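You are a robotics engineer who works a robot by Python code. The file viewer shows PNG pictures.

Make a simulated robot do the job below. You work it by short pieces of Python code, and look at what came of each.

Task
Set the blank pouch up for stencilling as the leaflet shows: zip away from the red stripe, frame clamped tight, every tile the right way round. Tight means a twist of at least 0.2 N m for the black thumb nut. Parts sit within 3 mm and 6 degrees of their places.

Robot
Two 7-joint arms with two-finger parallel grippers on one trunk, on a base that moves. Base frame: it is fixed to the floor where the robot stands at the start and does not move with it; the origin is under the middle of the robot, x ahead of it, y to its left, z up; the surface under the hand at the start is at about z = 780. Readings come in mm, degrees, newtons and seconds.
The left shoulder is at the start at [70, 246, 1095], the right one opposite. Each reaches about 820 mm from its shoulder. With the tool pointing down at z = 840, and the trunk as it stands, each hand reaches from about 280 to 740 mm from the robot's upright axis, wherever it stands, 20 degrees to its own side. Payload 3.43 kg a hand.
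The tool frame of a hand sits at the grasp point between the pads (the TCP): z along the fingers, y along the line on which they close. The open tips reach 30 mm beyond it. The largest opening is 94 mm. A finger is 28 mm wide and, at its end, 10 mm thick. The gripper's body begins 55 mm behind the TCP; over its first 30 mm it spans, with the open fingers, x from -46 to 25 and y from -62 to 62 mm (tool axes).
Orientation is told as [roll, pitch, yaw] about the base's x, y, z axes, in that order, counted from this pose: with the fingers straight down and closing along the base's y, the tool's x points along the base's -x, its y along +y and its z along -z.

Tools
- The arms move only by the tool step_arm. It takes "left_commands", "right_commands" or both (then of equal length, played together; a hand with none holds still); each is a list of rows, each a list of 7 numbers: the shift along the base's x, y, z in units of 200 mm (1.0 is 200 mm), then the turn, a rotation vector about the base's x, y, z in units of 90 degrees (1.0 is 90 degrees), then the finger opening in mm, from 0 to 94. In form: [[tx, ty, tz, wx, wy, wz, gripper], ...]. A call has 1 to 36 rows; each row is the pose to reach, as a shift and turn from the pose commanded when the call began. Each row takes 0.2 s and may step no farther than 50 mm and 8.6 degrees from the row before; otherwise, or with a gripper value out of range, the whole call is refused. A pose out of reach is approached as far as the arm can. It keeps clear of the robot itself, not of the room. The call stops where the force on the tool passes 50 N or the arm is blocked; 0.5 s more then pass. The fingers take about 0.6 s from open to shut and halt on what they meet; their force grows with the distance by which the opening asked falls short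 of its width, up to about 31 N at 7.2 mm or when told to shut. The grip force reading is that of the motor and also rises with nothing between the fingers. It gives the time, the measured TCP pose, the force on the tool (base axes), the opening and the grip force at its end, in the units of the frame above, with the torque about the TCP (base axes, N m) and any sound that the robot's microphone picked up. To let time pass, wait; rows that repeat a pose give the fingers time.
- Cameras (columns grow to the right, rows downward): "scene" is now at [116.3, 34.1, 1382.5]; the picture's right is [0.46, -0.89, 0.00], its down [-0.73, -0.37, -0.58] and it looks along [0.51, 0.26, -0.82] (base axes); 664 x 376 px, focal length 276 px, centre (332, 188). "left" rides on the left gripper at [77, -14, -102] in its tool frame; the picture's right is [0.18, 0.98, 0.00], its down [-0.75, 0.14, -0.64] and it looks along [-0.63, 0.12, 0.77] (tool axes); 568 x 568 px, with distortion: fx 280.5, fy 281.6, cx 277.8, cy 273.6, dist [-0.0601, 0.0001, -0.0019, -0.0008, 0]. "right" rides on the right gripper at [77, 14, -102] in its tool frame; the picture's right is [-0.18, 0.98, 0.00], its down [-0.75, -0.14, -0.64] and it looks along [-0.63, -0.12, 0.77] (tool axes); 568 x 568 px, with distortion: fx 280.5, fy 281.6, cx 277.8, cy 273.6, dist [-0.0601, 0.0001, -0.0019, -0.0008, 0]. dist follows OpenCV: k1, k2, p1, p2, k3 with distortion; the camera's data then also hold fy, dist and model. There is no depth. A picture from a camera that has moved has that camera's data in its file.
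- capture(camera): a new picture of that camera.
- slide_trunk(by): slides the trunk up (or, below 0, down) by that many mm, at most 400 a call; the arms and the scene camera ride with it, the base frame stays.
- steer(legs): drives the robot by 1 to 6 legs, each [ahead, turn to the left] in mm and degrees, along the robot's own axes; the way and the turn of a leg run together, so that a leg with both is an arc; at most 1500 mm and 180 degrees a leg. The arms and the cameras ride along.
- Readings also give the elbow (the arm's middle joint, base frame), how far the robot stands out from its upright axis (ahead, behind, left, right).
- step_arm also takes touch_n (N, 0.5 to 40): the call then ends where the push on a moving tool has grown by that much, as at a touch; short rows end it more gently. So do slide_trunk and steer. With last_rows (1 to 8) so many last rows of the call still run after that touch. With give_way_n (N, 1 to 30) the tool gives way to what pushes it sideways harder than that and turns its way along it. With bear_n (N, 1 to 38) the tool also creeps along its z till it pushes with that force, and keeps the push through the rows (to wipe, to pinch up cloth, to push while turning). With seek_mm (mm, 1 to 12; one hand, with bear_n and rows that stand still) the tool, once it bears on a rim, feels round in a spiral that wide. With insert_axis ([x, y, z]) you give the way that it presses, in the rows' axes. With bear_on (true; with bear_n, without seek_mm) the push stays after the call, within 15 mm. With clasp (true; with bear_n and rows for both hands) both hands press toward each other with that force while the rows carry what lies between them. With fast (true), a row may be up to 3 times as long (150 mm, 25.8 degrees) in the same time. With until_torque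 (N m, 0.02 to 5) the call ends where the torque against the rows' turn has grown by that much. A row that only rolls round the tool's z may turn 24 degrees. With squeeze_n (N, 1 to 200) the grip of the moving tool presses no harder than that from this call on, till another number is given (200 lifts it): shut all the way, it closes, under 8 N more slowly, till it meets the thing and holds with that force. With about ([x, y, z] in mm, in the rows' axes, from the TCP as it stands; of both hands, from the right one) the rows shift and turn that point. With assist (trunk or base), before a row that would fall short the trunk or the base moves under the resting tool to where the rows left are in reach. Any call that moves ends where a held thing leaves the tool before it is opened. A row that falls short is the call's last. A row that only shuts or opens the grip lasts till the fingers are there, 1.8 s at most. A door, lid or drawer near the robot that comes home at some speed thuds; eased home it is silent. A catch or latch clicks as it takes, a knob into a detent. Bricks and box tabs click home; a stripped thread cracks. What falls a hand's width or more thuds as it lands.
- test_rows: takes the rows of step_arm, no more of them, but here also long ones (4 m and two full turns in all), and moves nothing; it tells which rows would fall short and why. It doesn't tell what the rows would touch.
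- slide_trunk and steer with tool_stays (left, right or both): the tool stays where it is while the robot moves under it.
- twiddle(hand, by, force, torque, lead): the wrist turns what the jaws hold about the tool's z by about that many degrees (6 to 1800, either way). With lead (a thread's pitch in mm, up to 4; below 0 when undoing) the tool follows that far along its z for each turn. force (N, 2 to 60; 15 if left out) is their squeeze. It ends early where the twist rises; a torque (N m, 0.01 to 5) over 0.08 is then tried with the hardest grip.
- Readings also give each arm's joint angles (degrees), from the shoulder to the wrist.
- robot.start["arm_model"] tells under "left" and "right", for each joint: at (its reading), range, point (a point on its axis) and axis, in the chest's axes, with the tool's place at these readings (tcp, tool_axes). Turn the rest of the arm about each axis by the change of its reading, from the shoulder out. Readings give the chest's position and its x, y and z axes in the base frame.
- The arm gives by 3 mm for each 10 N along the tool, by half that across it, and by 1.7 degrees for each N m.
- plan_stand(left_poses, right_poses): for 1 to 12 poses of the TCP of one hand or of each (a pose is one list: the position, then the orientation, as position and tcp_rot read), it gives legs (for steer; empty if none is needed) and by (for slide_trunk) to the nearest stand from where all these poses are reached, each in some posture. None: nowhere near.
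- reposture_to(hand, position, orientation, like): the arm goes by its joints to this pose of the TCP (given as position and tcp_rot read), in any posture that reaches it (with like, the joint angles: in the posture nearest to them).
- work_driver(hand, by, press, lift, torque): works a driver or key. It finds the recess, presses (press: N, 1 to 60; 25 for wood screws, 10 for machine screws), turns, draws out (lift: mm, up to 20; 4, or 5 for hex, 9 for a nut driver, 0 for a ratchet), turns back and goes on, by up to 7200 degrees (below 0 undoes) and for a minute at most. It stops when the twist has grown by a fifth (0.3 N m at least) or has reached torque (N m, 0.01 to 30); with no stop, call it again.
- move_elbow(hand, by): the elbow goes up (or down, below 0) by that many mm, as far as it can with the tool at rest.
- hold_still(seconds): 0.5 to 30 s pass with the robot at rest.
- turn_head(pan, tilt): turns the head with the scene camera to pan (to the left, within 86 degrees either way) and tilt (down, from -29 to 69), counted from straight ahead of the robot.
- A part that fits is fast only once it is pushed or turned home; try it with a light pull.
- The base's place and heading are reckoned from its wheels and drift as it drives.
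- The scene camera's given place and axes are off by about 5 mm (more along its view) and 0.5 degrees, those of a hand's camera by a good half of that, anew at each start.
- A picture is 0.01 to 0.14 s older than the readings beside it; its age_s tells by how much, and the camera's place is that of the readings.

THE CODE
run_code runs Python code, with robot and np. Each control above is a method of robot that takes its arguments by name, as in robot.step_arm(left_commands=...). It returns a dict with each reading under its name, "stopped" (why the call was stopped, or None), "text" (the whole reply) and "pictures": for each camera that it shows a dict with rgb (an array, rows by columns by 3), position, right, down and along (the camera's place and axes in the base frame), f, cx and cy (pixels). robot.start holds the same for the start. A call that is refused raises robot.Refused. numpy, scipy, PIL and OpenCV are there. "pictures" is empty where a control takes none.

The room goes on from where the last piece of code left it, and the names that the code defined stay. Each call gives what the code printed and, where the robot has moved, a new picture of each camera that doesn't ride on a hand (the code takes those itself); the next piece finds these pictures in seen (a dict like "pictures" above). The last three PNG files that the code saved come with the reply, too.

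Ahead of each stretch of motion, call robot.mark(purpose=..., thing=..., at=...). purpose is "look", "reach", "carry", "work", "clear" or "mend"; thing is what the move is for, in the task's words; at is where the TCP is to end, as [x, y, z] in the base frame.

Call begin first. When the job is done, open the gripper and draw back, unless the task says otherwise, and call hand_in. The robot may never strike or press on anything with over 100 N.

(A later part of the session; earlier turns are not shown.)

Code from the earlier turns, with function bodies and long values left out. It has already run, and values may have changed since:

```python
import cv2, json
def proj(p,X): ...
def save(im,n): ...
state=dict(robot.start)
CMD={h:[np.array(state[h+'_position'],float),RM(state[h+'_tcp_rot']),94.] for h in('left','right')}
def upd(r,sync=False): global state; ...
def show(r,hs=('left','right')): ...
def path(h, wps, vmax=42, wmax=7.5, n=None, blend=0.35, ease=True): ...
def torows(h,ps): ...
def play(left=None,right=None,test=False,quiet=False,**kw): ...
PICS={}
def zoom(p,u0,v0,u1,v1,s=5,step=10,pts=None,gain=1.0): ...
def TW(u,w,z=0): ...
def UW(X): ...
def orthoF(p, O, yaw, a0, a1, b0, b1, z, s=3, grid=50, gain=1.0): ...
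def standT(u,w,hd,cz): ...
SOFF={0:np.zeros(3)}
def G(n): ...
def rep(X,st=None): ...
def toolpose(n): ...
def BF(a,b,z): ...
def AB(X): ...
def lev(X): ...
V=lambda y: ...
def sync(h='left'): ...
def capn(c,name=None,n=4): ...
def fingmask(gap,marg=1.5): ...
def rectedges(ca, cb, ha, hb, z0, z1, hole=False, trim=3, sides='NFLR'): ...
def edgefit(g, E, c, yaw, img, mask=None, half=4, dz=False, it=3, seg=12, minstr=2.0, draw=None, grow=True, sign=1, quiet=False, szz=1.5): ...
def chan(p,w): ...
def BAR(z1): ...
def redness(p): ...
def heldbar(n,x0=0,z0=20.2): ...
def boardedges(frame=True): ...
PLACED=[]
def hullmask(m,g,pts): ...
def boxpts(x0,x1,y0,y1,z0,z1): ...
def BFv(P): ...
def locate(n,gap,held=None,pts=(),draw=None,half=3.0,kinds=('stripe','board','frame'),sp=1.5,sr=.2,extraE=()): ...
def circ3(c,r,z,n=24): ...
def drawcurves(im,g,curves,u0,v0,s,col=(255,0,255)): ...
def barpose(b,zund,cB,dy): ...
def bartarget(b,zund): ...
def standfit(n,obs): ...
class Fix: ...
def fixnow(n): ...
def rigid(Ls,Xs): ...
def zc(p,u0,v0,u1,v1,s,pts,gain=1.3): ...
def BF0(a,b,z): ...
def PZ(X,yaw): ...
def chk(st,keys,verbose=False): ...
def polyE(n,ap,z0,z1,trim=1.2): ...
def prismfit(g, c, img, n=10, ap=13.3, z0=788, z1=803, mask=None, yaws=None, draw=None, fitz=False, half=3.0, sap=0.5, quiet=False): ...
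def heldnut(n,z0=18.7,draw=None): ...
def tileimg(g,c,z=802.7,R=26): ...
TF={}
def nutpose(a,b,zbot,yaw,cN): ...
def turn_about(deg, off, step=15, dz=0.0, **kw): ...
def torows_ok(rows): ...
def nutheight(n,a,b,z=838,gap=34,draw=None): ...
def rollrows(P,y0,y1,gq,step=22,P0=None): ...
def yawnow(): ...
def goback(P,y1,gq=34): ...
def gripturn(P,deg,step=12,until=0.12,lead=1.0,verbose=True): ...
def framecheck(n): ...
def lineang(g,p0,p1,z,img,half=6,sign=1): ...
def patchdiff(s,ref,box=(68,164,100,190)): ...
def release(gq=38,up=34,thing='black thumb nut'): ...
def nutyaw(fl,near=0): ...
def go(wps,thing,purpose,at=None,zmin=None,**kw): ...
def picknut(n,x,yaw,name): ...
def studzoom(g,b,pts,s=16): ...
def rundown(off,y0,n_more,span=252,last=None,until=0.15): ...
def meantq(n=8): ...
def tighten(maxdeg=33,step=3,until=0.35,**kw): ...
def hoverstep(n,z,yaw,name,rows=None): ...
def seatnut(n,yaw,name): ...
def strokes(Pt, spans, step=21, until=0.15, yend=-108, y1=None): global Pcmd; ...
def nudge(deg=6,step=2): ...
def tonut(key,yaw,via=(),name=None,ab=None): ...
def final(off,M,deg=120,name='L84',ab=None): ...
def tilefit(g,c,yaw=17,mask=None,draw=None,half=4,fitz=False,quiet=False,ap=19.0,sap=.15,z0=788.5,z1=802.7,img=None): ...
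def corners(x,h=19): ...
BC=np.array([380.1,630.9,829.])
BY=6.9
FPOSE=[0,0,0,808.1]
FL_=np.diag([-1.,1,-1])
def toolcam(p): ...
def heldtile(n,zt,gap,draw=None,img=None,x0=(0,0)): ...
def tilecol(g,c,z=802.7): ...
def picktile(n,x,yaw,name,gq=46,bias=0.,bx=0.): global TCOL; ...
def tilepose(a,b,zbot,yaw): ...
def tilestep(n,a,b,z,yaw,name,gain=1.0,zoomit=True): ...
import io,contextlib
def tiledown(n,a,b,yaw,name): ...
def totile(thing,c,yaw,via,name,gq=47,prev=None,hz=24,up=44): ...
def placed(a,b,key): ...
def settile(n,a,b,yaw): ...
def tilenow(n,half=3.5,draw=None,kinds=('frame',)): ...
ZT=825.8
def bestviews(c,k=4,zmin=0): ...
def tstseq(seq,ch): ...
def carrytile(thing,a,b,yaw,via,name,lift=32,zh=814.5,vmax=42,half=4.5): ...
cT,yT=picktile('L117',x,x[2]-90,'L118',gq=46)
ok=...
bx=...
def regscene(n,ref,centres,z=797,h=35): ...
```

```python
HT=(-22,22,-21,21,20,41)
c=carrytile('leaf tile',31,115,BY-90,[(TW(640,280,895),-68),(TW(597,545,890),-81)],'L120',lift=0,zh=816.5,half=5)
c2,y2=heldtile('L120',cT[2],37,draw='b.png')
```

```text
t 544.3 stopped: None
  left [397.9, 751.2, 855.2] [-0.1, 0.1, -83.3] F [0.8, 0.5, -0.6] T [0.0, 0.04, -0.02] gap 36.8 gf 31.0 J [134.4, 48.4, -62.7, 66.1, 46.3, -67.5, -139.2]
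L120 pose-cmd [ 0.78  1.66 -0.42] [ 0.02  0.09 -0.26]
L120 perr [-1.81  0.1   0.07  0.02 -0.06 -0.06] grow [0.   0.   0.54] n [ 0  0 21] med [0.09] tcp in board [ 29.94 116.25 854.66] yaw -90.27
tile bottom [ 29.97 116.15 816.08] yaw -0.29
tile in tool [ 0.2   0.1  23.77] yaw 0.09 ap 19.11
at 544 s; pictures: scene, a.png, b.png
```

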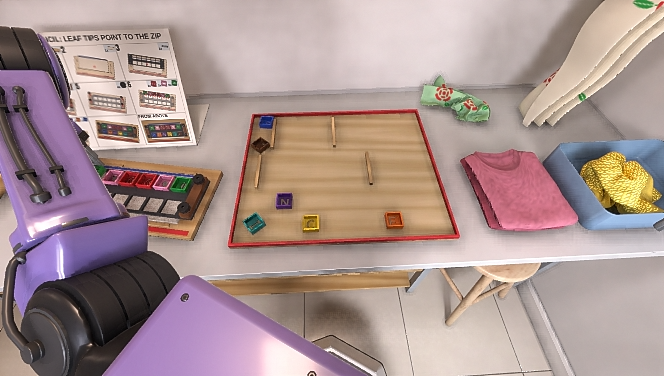

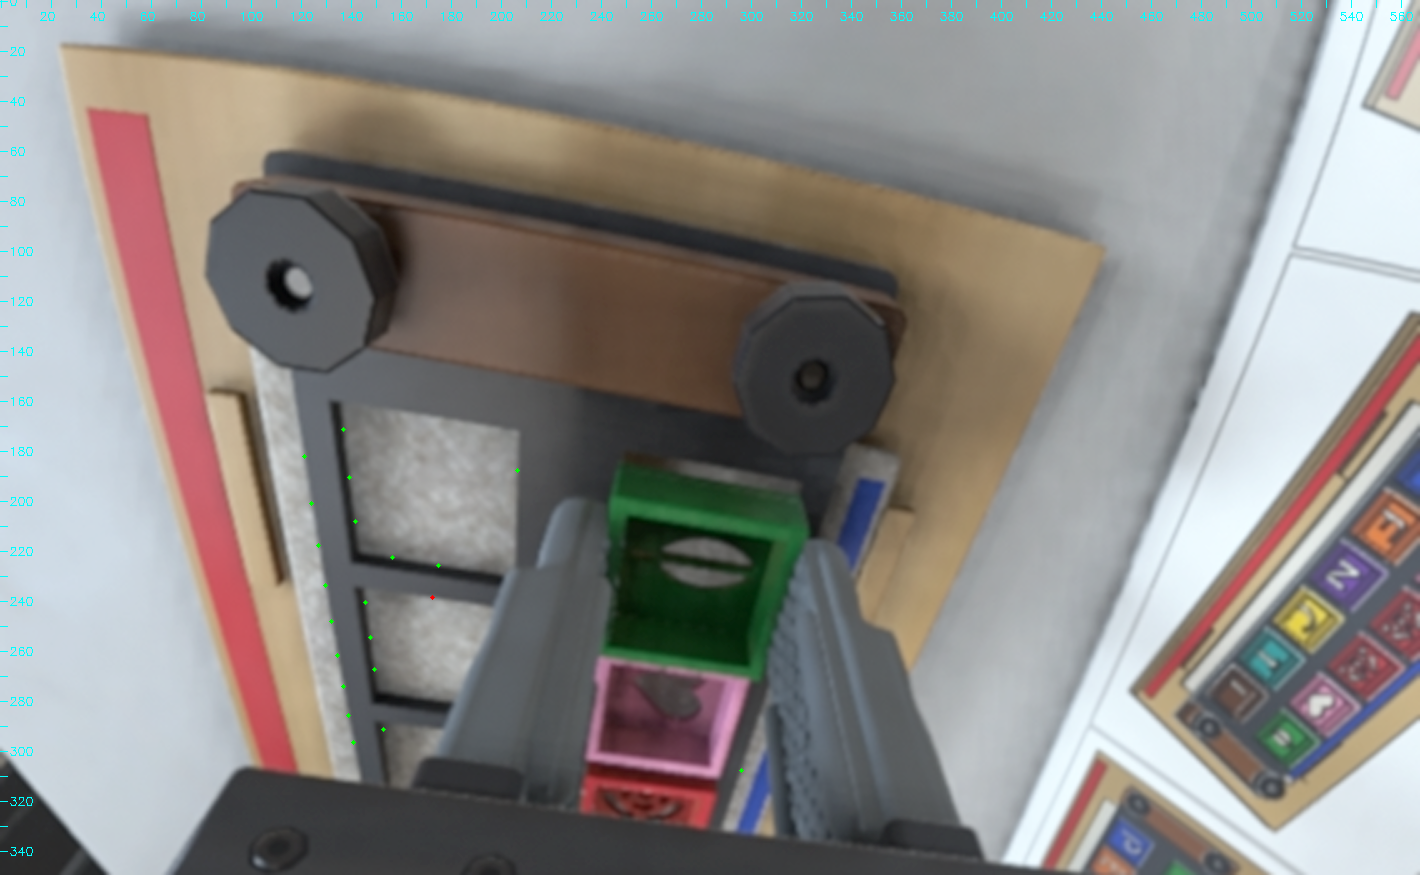

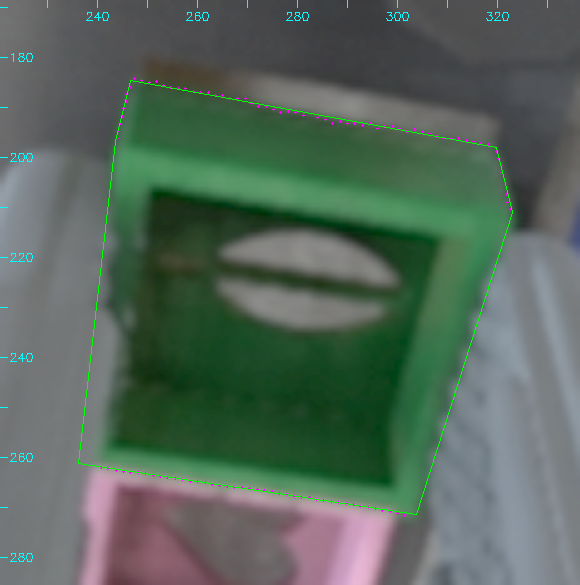

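```python
PLACED[0]=(-57.5,57.5,151.3,175,808,820.6);PLACED[1]=(-57.5,57.5,-175.5,-151.3,808,820.6)
for i in range(2,6):
    a=np.sign(PLACED[i][0]+PLACED[i][1])*42;b=np.sign(PLACED[i][2])*163;PLACED[i]=(a-13,a+13,b-13,b+13,824,835.5)
HT=(-20,20.5,-20,20,22,39.5);cT[0]=0.05
c=tilenow('L120',draw='a.png')
g=G('L120');s_=np.linspace(-20,20,21);pts=[proj(g,BF(31+u,115+v,FPOSE[3])) for t in s_ for u,v in((t,20),(20,t),(-20,t))]
save(zc(g,225,165,340,245,9,pts),'b.png')
```

```text
L120 perr [-1.85  0.26  0.15  0.03 -0.04 -0.08] grow [0.   0.   0.49] n [ 0  0 35] med [0.12] tcp in board [ 29.95 116.09 854.68] yaw -90.24
tile bottom [ 29.98 116.18 816.11] yaw -0.27
at 544 s; pictures: a.png, b.png
```

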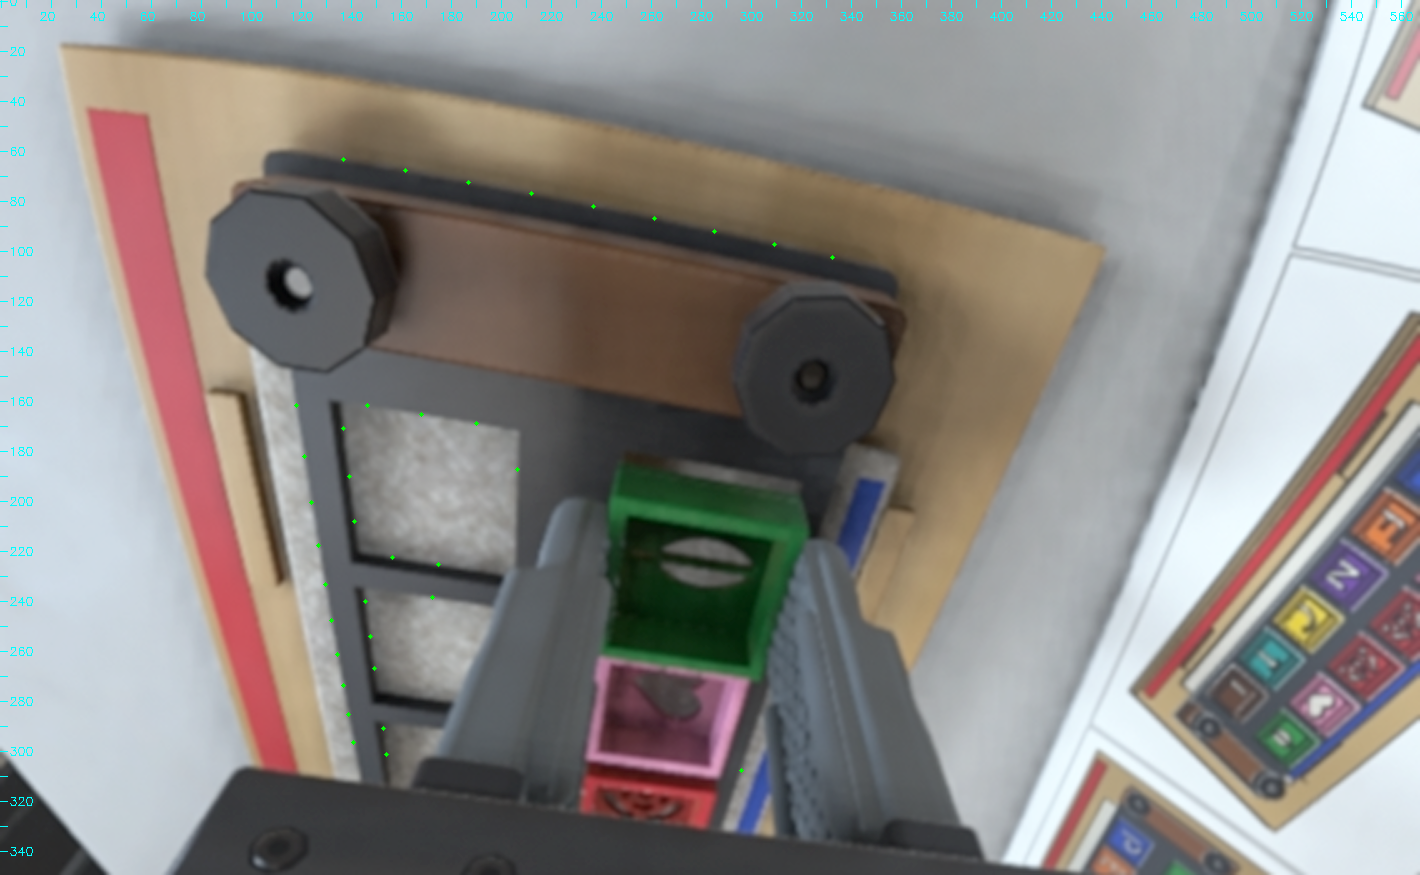

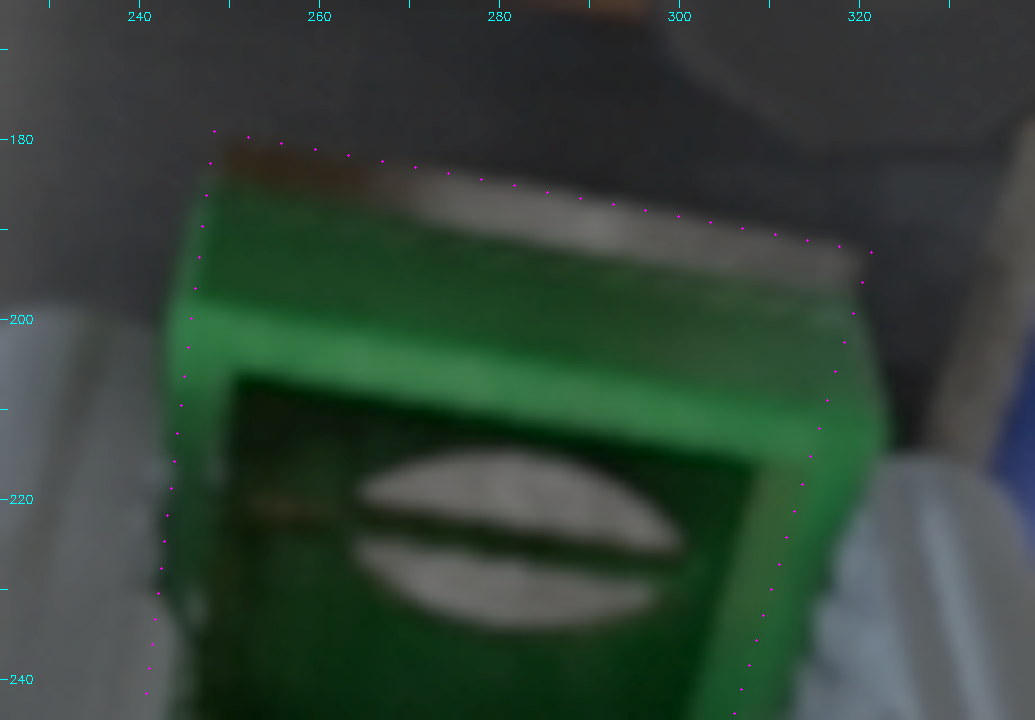

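```python
c=settile('L120',31,115,BY-90)
g=G('L120');save(orthoF(g,BC,BY,-105,105,95,200,802.3,6,10,gain=1.2),'a.png')
```

```text
[ 0.87 -0.87 -6.11]
t 545.3 stopped: None
  left [397.2, 748.7, 847.8] [0.3, 0.1, -82.7] F [0.5, 1.2, 0.2] T [0.01, -0.01, 0.0] gap 36.8 gf 31.1 J [134.2, 48.6, -62.2, 66.7, 46.2, -66.1, -139.5]
L121 pose-cmd [-0.61  1.13 -0.7 ] [ 0.21 -0.15  0.02]
L121 perr [-1.15  0.77  0.21 -0.   -0.01 -0.06] grow [0.   0.   0.49] n [ 0  0 35] med [0.16] tcp in board [ 30.12 114.41 848.6 ] yaw -89.69
tile bottom [ 30.47 114.55 810.03] yaw 0.29
[0.66 0.62 0.  ]
t 546.7 stopped: stopped in row 5 (left hand): the force on the tool changed by as much as was asked; the commanded pose now lies on the row's line, as far along as the tool got
  left [398.6, 748.8, 846.5] [-0.2, 0.1, -83.3] F [-0.5, -0.1, -0.2] T [0.03, 0.03, 0.02] gap 36.8 gf 30.8 J [133.5, 48.9, -61.4, 66.0, 45.7, -66.4, -139.1]
L122 pose-cmd [-0.    0.82 -0.04] [ 0.   -0.07  0.02]
L122 perr [-0.99  0.48  0.88 -0.02  0.   -0.05] grow [0.   0.   0.49] n [ 0  0 35] med [0.16] tcp in board [ 31.9  113.88 846.12] yaw -90.18
tile bottom [ 31.94 113.98 807.55] yaw -0.21
tile in tool [-0.18  0.18 23.77] yaw -0.09 ap 19.31
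last picture 122 NOT SEATED
at 547 s; pictures: scene, b.png, a.png
```

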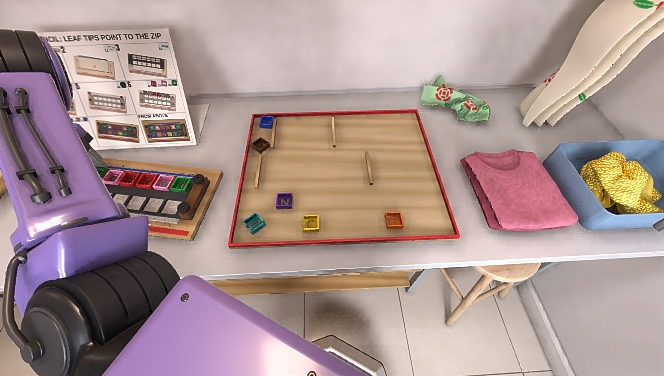

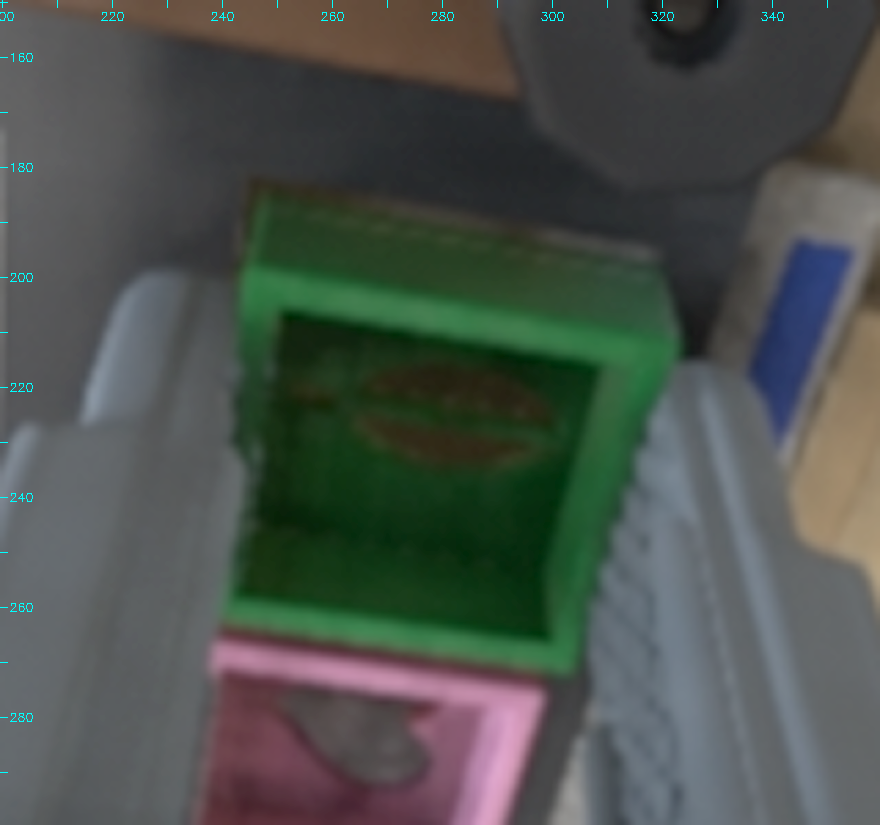

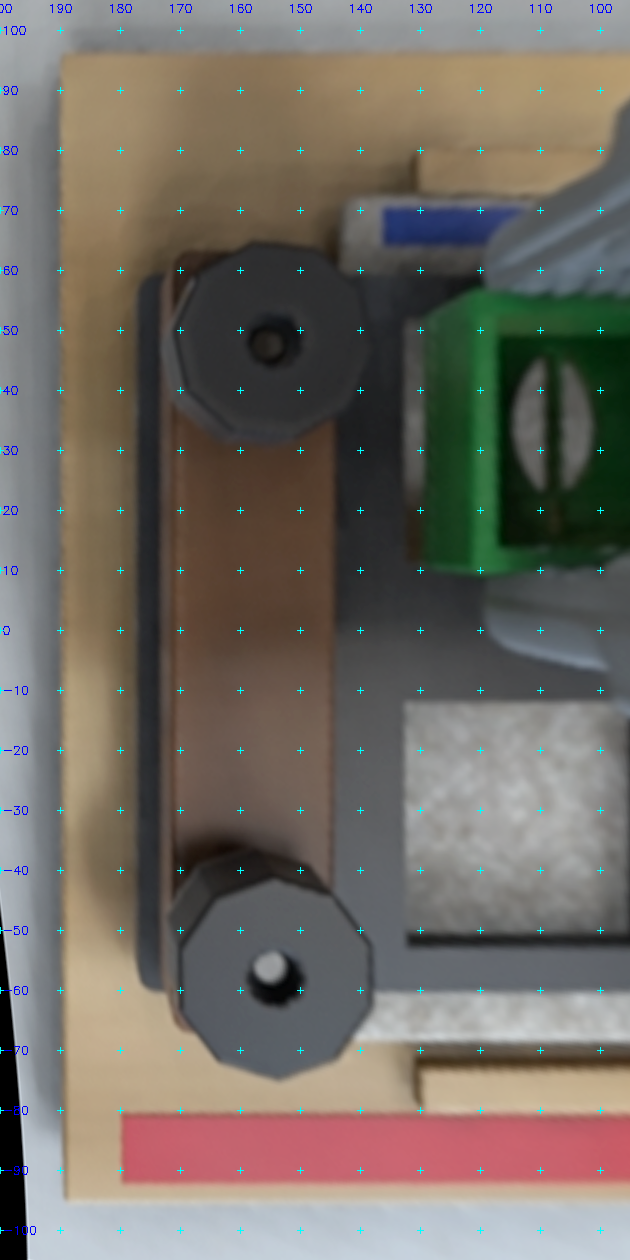

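```python
robot.mark(purpose='mend',thing='leaf tile',at=rep(BF(31,115,841)).tolist())
c=tilestep('L122',31,115,808.9,BY-90,'L123',gain=.9)
```

```text
[-1.05  0.84  1.35]
t 547.6 stopped: None
  left [397.8, 751.2, 847.4] [-0.1, -0.4, -82.9] F [0.0, 0.0, 0.0] T [-0.02, 0.01, -0.02] gap 36.8 gf 31.1 J [134.0, 49.2, -61.8, 65.7, 45.9, -67.2, -138.7]
L123 pose-cmd [ 0.05  0.98 -0.14] [-0.39 -0.03  0.19]
L123 perr [-1.06  0.81  0.33  0.    0.03 -0.1 ] grow [0.   0.   0.48] n [ 0  0 35] med [0.19] tcp in board [ 31.   115.12 847.99] yaw -89.75
tile bottom [ 31.08 114.92 809.42] yaw 0.23
at 548 s; pictures: scene, b.png
```

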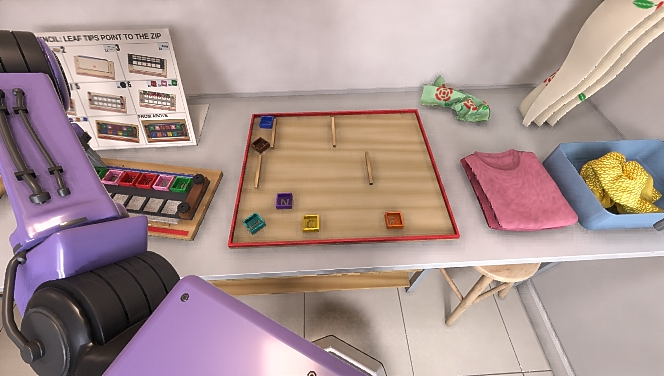

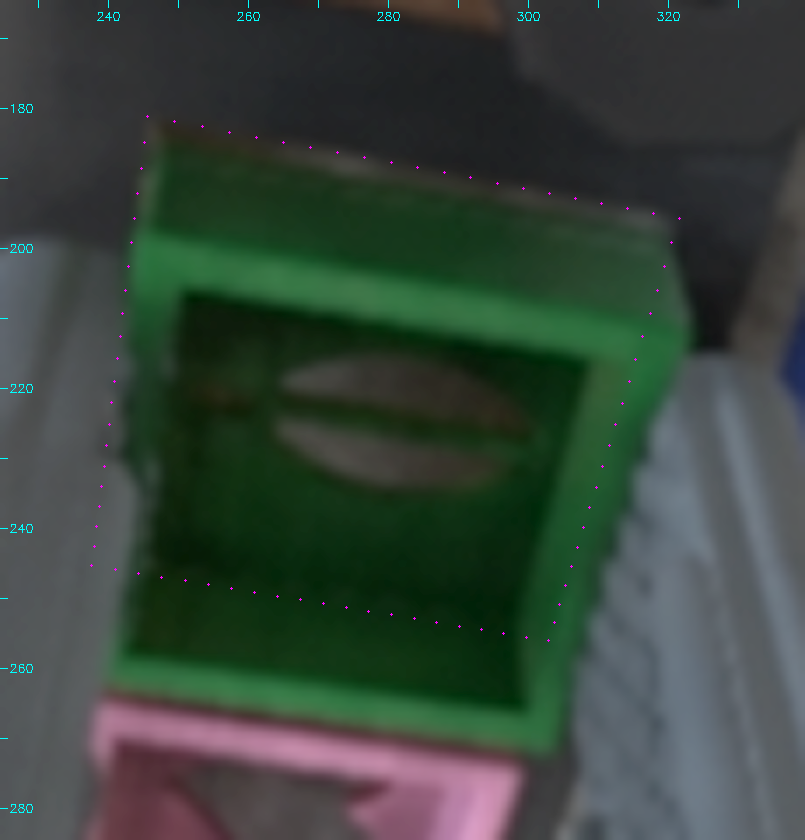

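```python
robot.mark(purpose='carry',thing='leaf tile',at=rep(BF(31,115,841)).tolist())
c=tiledown('L123',30.9,115.1,BY-90+.2,'L124')
```

```text
[-0.24 -0.1   0.  ]
t 549.3 stopped: stopped in row 5 (left hand): the force on the tool changed by as much as was asked; the commanded pose now lies on the row's line, as far along as the tool got
  left [397.6, 749.9, 841.3] [0.2, 0.1, -82.9] F [-0.4, 0.2, 0.0] T [0.02, 0.03, 0.0] gap 36.8 gf 30.5 J [133.4, 49.6, -61.0, 66.1, 45.4, -65.5, -139.3]
L124 pose-cmd [-0.09  0.13 -0.59] [0.   0.01 0.02]
L124 perr [-1.2   0.51  0.25  0.01 -0.02 -0.02] grow [0.   0.   0.52] n [ 0  0 31] med [0.18] tcp in board [ 30.55 114.78 840.83] yaw -89.82
tile bottom [ 30.81 114.91 802.26] yaw 0.15
tile in tool [-0.83 -0.35 23.77] yaw 0.12 ap 18.63
at 549 s; pictures: scene, b.png
```

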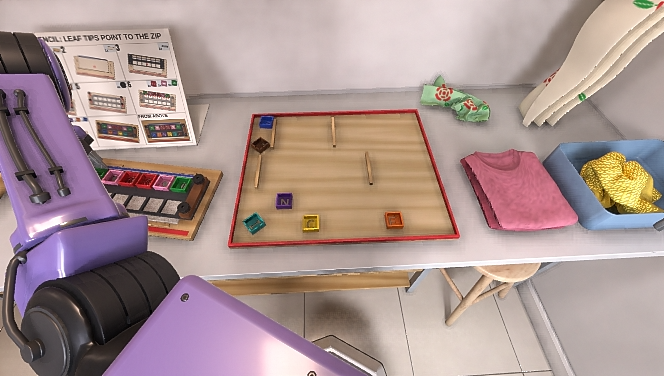

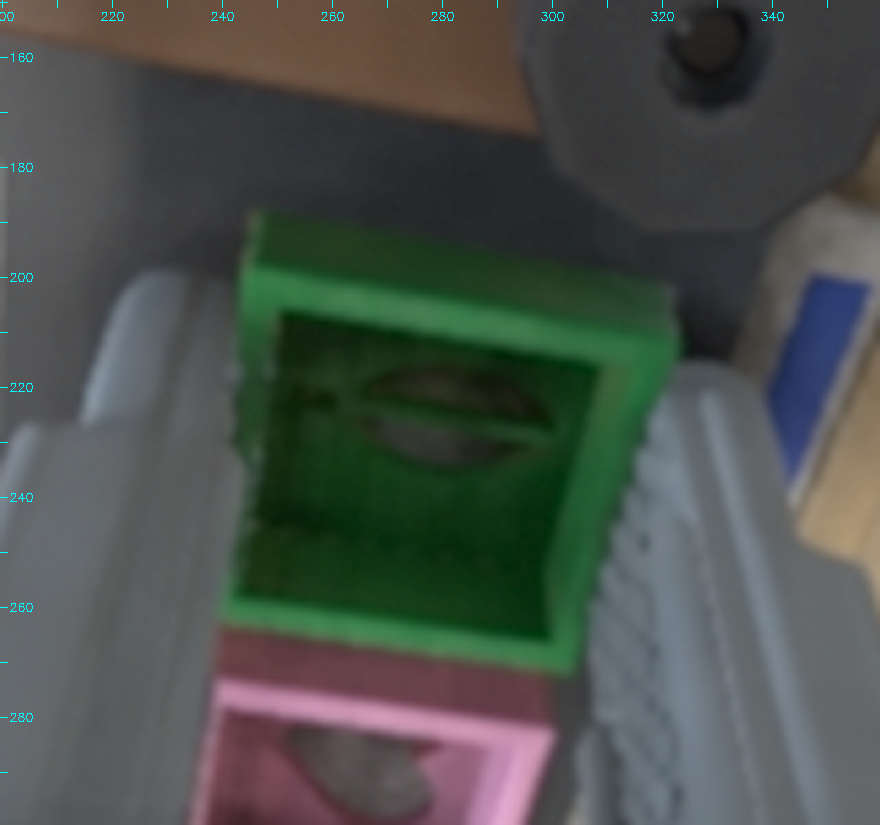

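```python
placed(31,115,'green2')
ims=[]
for n in('L5','L119','L72','L85','L88','L55'):
    g=G(n);ims.append(orthoF(g,TW(0,0,0),17,680,845,145,240,800.2,2.35,0,gain=1.3));cv2.putText(ims[-1],n,(5,15),0,.5,(0,255,255),1);print(n,UW(g['position']))
ims=[]
for n in('L5','L119','L72','L85'):
    g=G(n);ims.append(orthoF(g,TW(0,0,0),17,670,845,150,240,800.2,3.9,10,gain=1.3))
save(np.hstack(ims),'a.png')
g=G('L119');save(zoom(g,440,0,568,130,8,gain=1.2),'b.png')
```

```text
L5 [673.35 285.24 975.63]
L119 [672.89  97.38 980.23]
L72 [592.76 396.22 953.53]
L85 [487.44 294.55 950.65]
L88 [499.51 255.94 946.78]
L55 [511.05 411.68 951.34]
at 549 s; pictures: a.png, b.png
```

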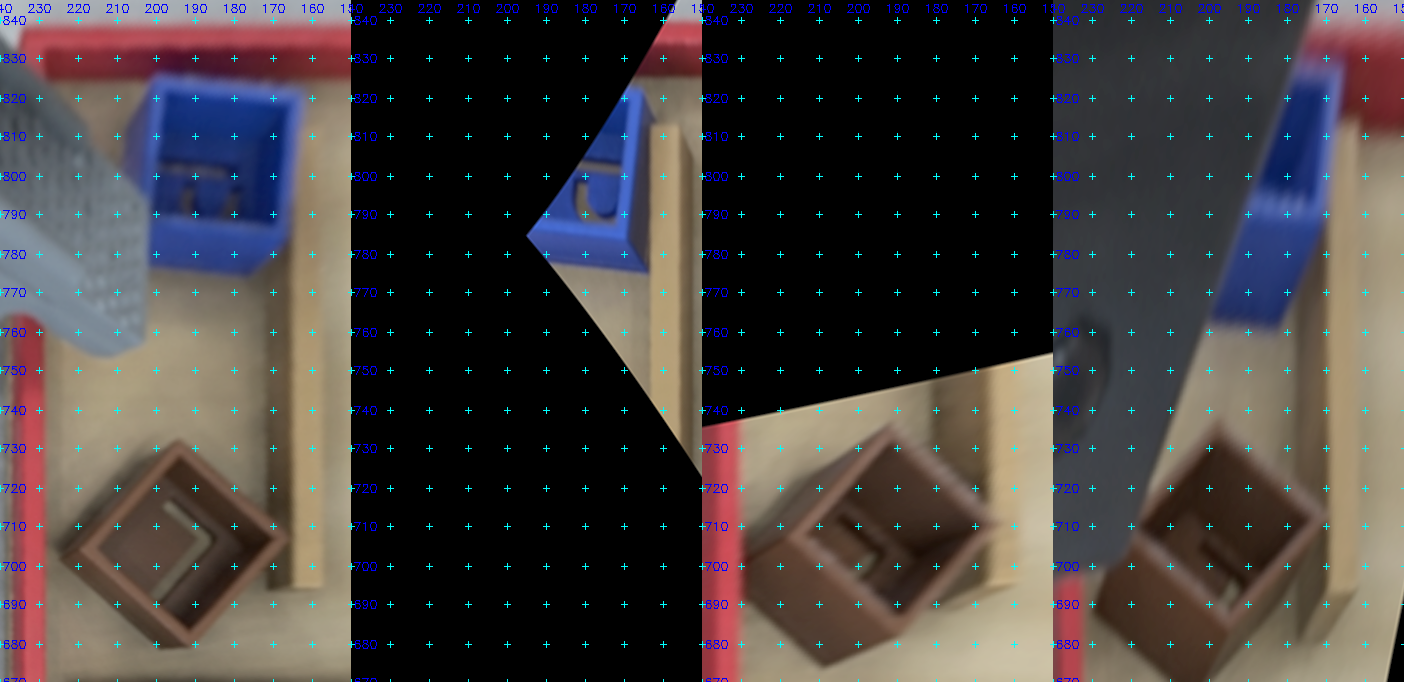

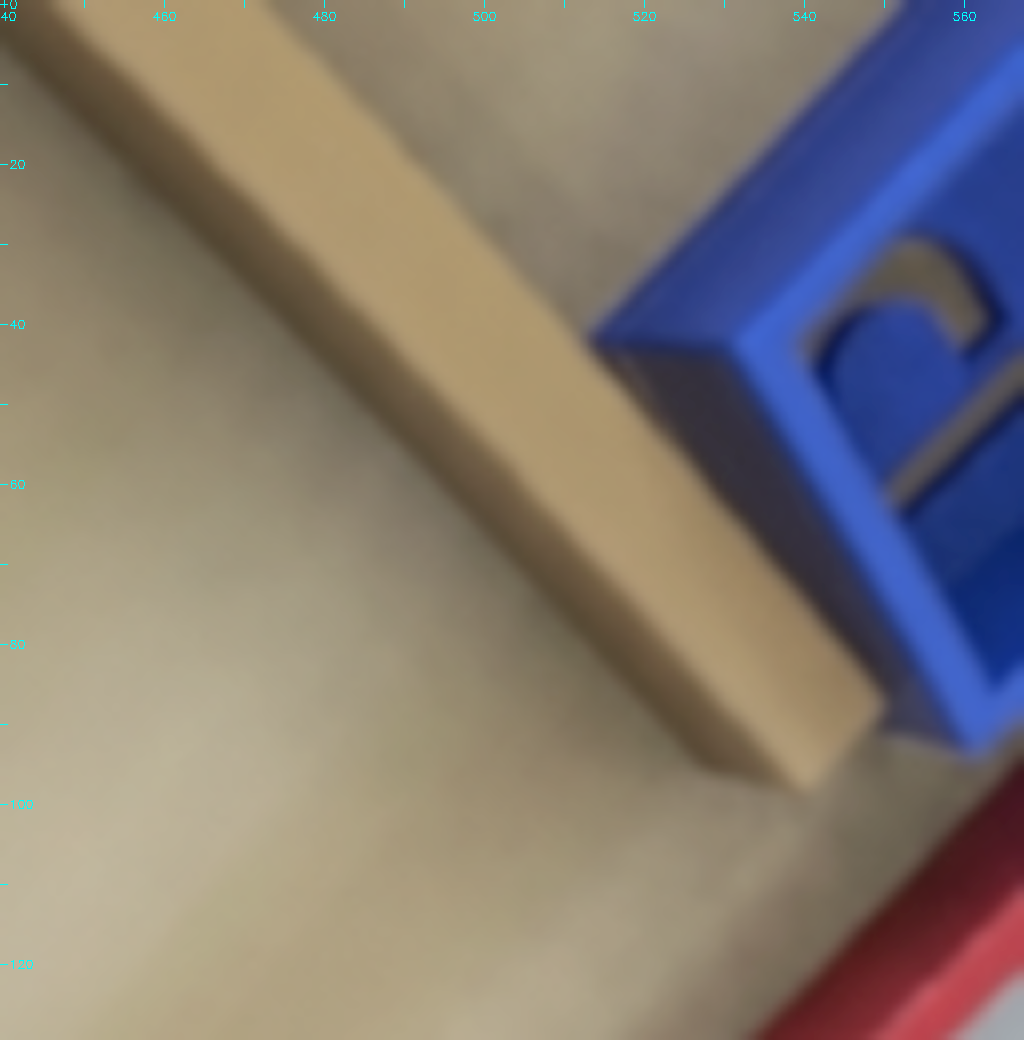

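```python
def totile(thing,c,yaw,via,name,gq=46,prev=None,hz=24,up=44,img=None,half=4):
    P0,M0,g0=CMD['left']
    if prev:
        robot.mark(purpose='clear',thing=prev,at=(P0+[0,0,up]).tolist());play(left=[(P0,M0,46)],quiet=True)
    X=np.r_[c[:2],ZT];H=rep(X+[0,0,hz])
    rows=path('left',[(P0+[0,0,up],M0,46)]+[(rep(v),V(y),46) for v,y in via]+[(H+[0,0,14],V(yaw),46),(H,V(yaw),46)],vmax=44,wmax=8.2,blend=.3)
    rows=[(q[0],q[1],46 if k<len(rows)-3 else gq) for k,q in enumerate(rows)]
    for q in rows:
        cc=AB(q[0]);zb=q[0][2]-30
        if np.linalg.norm(q[0][:2]-P0[:2])>5 and abs(cc[0])<100 and abs(cc[1])<215: assert zb>(839 if abs(cc[1])>120 else 823),(cc,zb)
    t=robot.test_rows(left_commands=torows('left',rows if len(rows)<=36 else rows[::2]))['text'];assert 'every row' in t,t
    robot.mark(purpose='reach',thing=thing,at=rep(X).tolist())
    r=play(left=rows);p=capn('left',name,5);g=G(name)
    x=tilefit(g,c,yaw+90,mask=fingmask(gq),draw='b.png',half=half,img=None if img is None else chan(g,img));save(zoom(p,0,0,568,350,2.4,gain=1.4),'a.png');print('tile at',UW(x[:3]*[1,1,0]))
    return x
x=totile('L tile',TW(706,195.6,0),65.5,[(TW(620,380,892),-15),(TW(690,225,875),50)],'L125',prev='leaf tile',gq=43,hz=17,img=[0,1,0])
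g=G('L125');save(orthoF(g,TW(0,0,0),17,670,745,155,240,800,9,5,gain=1.4),'c.png')
```

```text
t 554.7 stopped: None
  left [617.7, 394.8, 843.1] [0.0, -0.1, 65.1] F [-0.5, 0.3, 0.3] T [-0.01, 0.04, 0.0] gap 43.5 gf 0.0 J [114.1, -5.8, -48.1, 81.8, 74.6, -69.2, 39.3]
L125 pose-cmd [-0.73  0.93  0.02] [ 0.07 -0.09 -0.4 ]
prism [615.75 391.59 155.51  17.7    0.    -0.2 ] n 139 med px 0.21
tile at [703.33 194.45   0.  ]
at 555 s; pictures: scene, b.png, a.png, c.png
```

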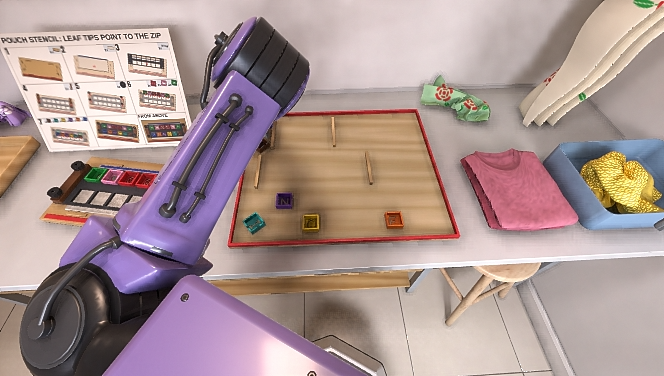

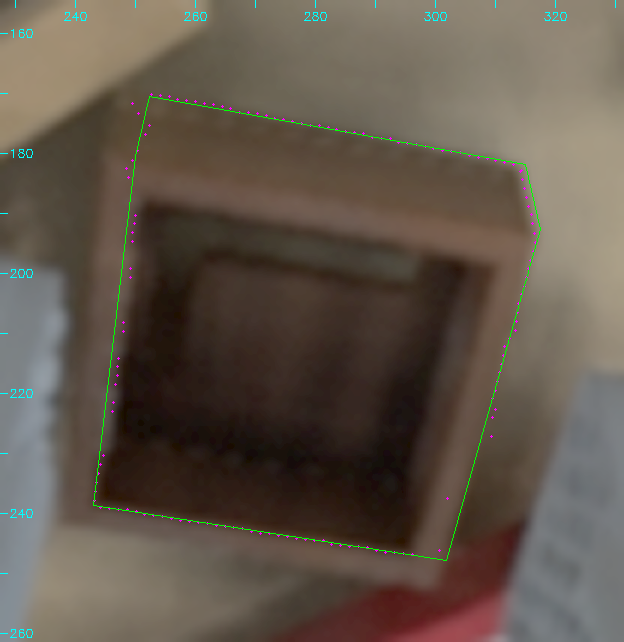

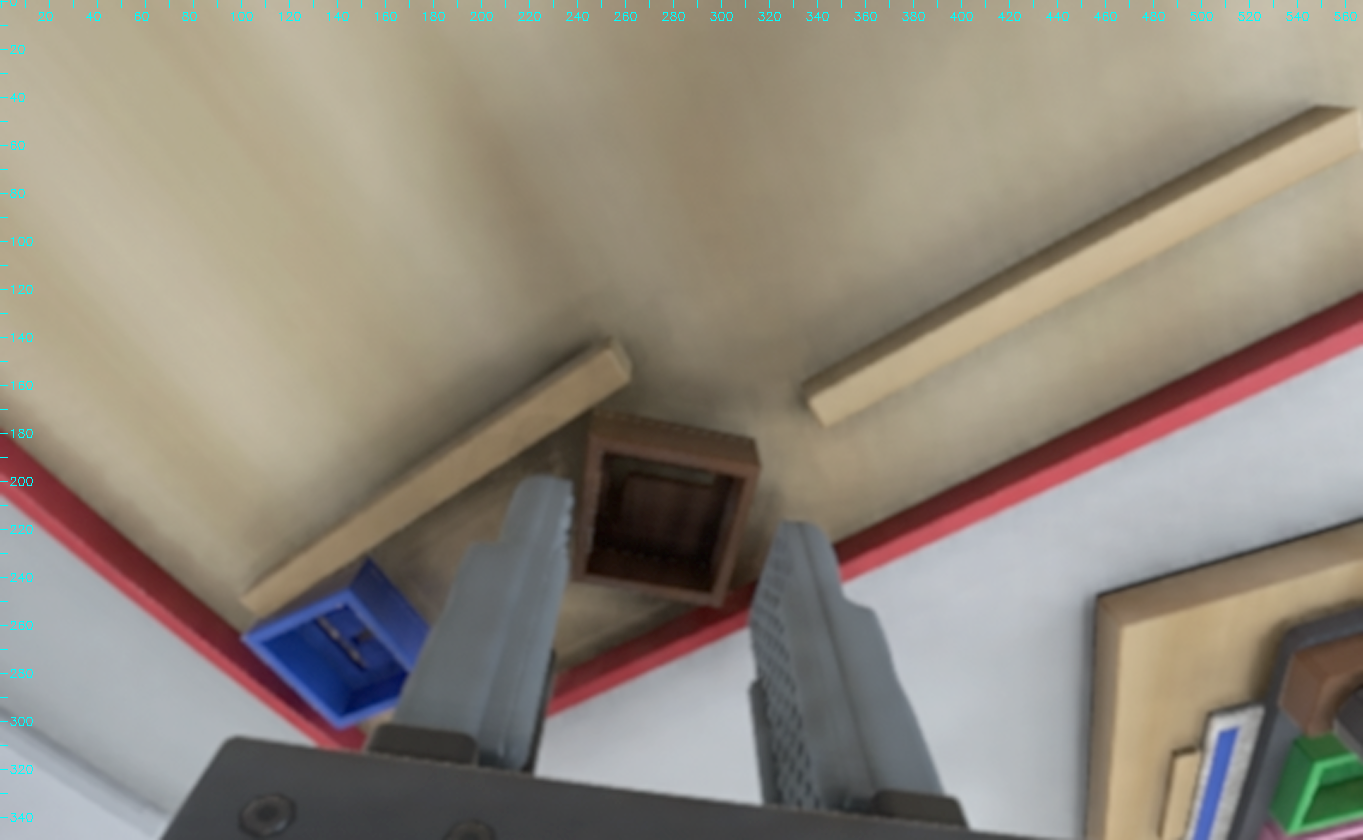

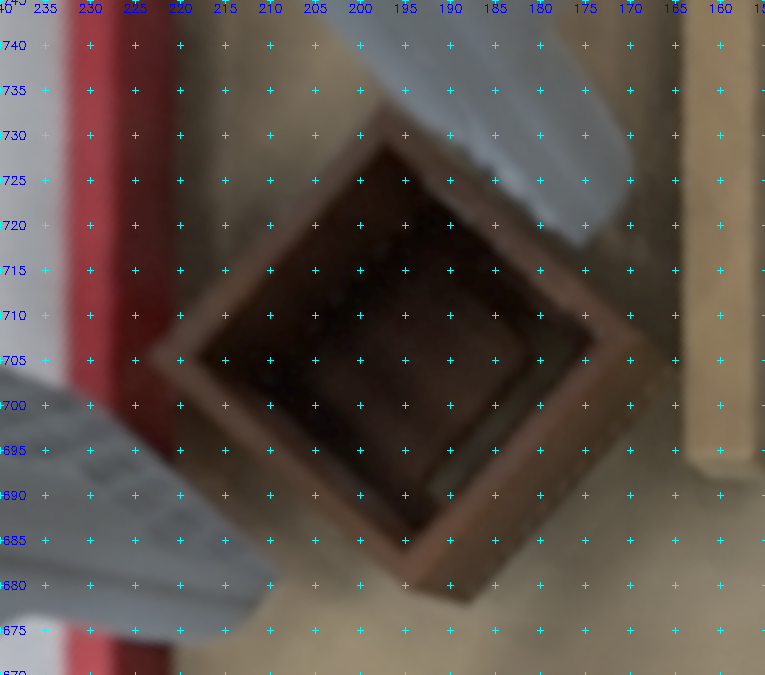

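```python
def innerfit(g,c,yaw,z,mask=None,draw=None,hin=15.9,half=2.5,sides='NFLR'):
    return edgefit(g,rectedges(0,0,hin,hin,z,z,hole=True,trim=2,sides=sides),c,yaw,-chan(g,[.4,.4,.2]),mask=mask,half=half,seg=5,minstr=2,draw=draw)
g=G('L117');xo=tilefit(g,TW(783.8,-255.5,0),19.5,mask=fingmask(46),half=3.5);xi=innerfit(g,xo[:2],xo[2],802.7,fingmask(46))
g=G('L93');xo=tilefit(g,TF['L43','pink1'][:2],17,mask=fingmask(46),half=3.5);xi=innerfit(g,xo[:2],xo[2],802.7,fingmask(46))
g=G('L125');xi=innerfit(g,TW(705.8,194.8,0)[:2],155.5,802.7,fingmask(43.5),draw='a.png');print(UW(np.r_[xi[:2],0]))
T,M=toolpose('L125');print(M.T@(np.r_[xi[:2],802.7]-T))
```

```text
prism [824.04 -16.03  19.51  19.08   0.    -0.45] n 152 med px 0.13
fit [824.42 -15.62  19.44   0.     0.18] n 24 med|res| 0.2 out 0
prism [429.36 113.1   17.    19.11   0.    -0.45] n 182 med px 0.14
fit [429.4  113.01  16.86  -0.     0.12] n 24 med|res| 0.03 out 0
fit [617.43 392.73 154.82   0.    -0.03] n 24 med|res| 0.12 out 0
[705.28 195.05   0.  ]
[ 1.5  -0.85 40.12]
at 555 s; pictures: a.png
```

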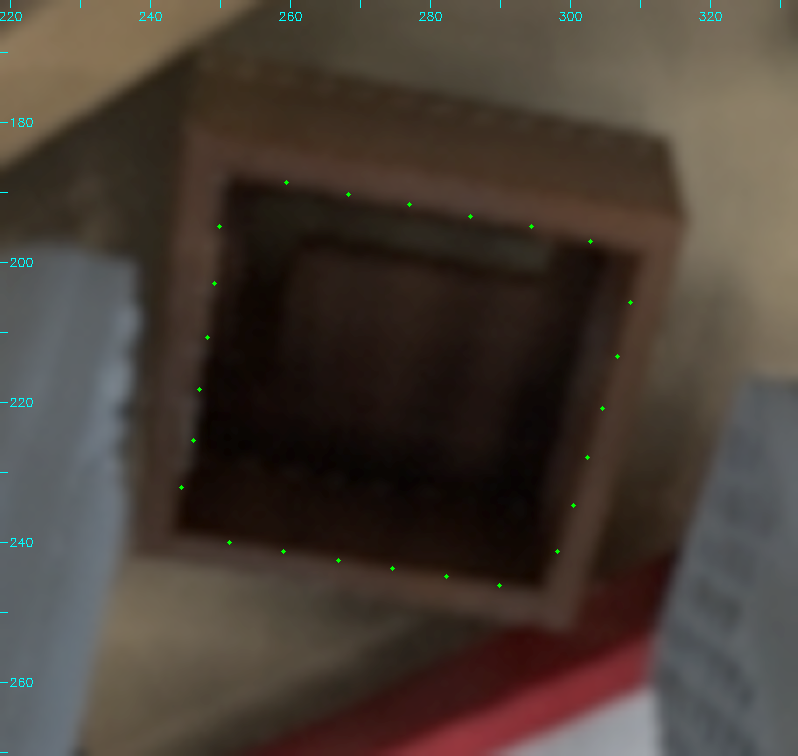

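```python
def heldinner(n,zt,gap,draw='b.png',c0=(0,0)):
    g=toolcam(PICS[n]);xi=innerfit(g,[-c0[0],c0[1]],0.,-zt,fingmask(gap,.3),draw=draw);c=FL_@np.r_[xi[:2],-zt];print('tile in tool (inner)',c,xi[2]);return c,xi[2]
def picktouch(n,x,yaw,name,gq,bx=0.,zt=None):
    fx=fixnow(n);Mx=V(yaw)
    P1,M1=fx(np.r_[x[:2],zt or ZT]+bx*Mx[:,0],Mx);P0=CMD['left'][0];d=P1-P0;print(d);assert -28<d[2]<-8 and np.linalg.norm(d[:2])<6
    zs=[.3,.55,.72,.86,1.];rows=[(np.r_[P1[:2],P0[2]+d[2]*k],M1,gq) for k in zs]
    with contextlib.redirect_stdout(io.StringIO()): r=play(left=rows,touch_n=2.5)
    show(r,['left']);p=capn('left',name,4);T,M=toolpose(name);print('z',T[2])
    return r,T[2]
r,z=picktouch('L125',xi,xi[2]-90,'L126',43,bx=-1.7)
g=G('L126');x2=innerfit(g,xi[:2],xi[2],802.7,fingmask(43.5,.3),draw='a.png');T,M=toolpose('L126');print(M.T@(np.r_[x2[:2],802.7]-T))
```

```text
[  0.92  -0.13 -17.02]
t 556.2 stopped: None
  left [620.0, 394.2, 824.9] [0.0, -0.1, 65.1] F [0.7, -0.8, -0.6] T [-0.02, 0.03, 0.0] gap 43.5 gf 0.1 J [112.3, -5.1, -47.1, 81.0, 74.7, -67.3, 38.7]
L126 pose-cmd [-0.2   0.23 -0.61] [ 0.09 -0.13 -0.12]
z 825.169094788389
fit [617.79 392.58 155.16  -0.     0.07] n 24 med|res| 0.05 out 0
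[ 1.28  0.41 22.47]
at 556 s; pictures: scene, a.png
```

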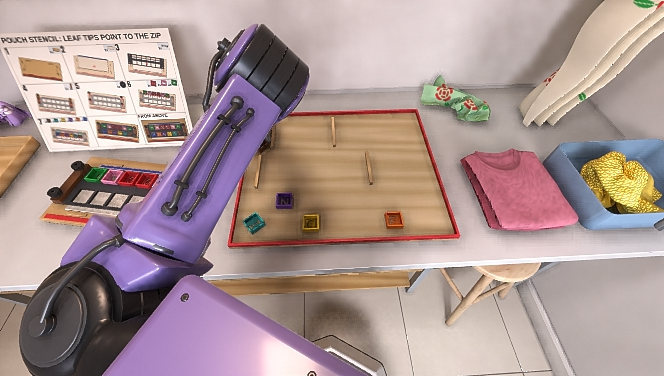

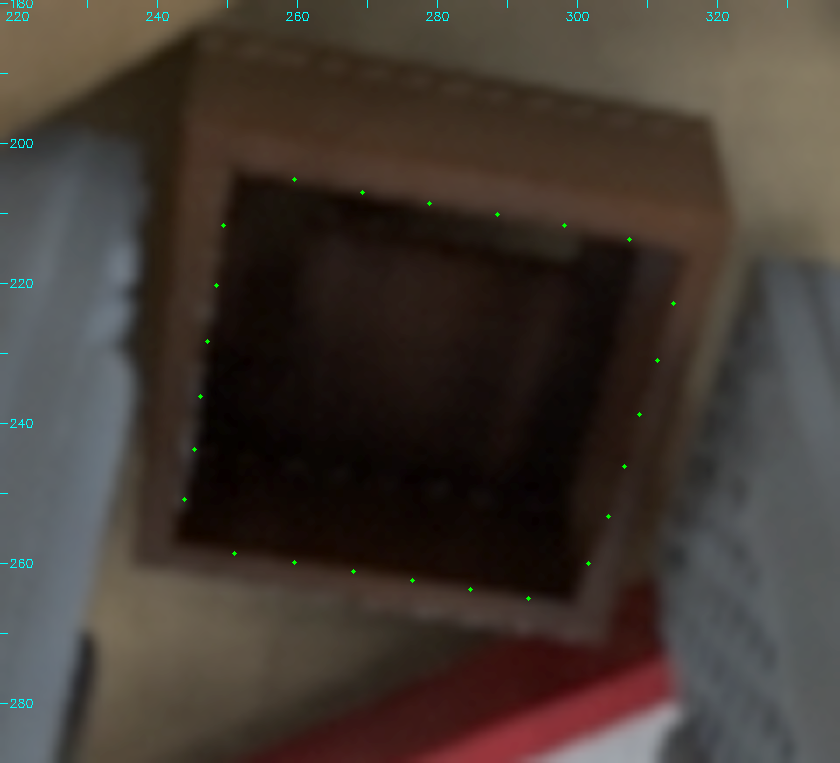

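```python
P0,M0,_=CMD['left'];r=play(left=[(P0,M0,0)]);assert 35<r['left_finger_gap']<39
p=capn('left','L127',4);T,M=toolpose('L127');cT,yT=heldinner('L127',T[2]-802.8,37,c0=(1.3,0));cT[1]=0.15
c=carrytile('L tile',-31,-115,BY-90,[(TW(670,220,884),35),(TW(560,300,893),-40),(TW(503,372,888),-78)],'L128')
c2,y2=heldinner('L128',cT[2],37,c0=cT[:2])
```

```text
t 556.8 stopped: None
  left [619.9, 394.1, 824.6] [0.0, -0.1, 65.1] F [0.3, 0.1, -0.1] T [0.0, -0.01, -0.01] gap 37.0 gf 30.9 J [112.3, -5.1, -47.1, 80.9, 74.7, -67.3, 38.7]
L127 pose-cmd [-0.04  0.08 -0.69] [ 0.09 -0.16 -0.14]
fit [-0.82  2.71  0.09  0.   -0.04] n 14 med|res| 0.02 out 2
tile in tool (inner) [ 0.82  2.71 22.29] 0.09419675241235974
t 562.7 stopped: None
  left [363.8, 513.9, 849.8] [-0.1, -0.1, -83.2] F [0.0, -0.4, -0.4] T [-0.02, -0.01, 0.06] gap 37.0 gf 31.2 J [147.0, 14.4, -56.0, 124.2, 49.0, -36.9, -151.6]
L128 pose-cmd [ 0.03  1.16 -1.67] [-0.1   0.13 -0.02]
L128 perr [-0.11 -0.41  1.3  -0.03  0.01 -0.09] grow [0.   0.   0.72] n [ 0  0 20] med [0.25] tcp in board [ -30.98 -115.26  848.7 ] yaw -90.09
tile bottom [ -30.94 -114.52  811.62] yaw 0.01
too few edges 2
Traceback (most recent call last):
  File "code194", line 4, in <module>
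    c2,y2=heldinner('L128',cT[2],37,c0=cT[:2])
          ~~~~~~~~~^^^^^^^^^^^^^^^^^^^^^^^^^^^
  File "code193", line 2, in heldinner
    g=toolcam(PICS[n]);xi=innerfit(g,[-c0[0],c0[1]],0.,-zt,fingmask(gap,.3),draw=draw);c=FL_@np.r_[xi[:2],-zt];print('tile in tool (inner)',c,xi[2]);return c,xi[2]
                                                                                                   ~~^^^^
TypeError: 'NoneType' object is not subscriptable
at 563 s; pictures: scene, b.png, a.png
```

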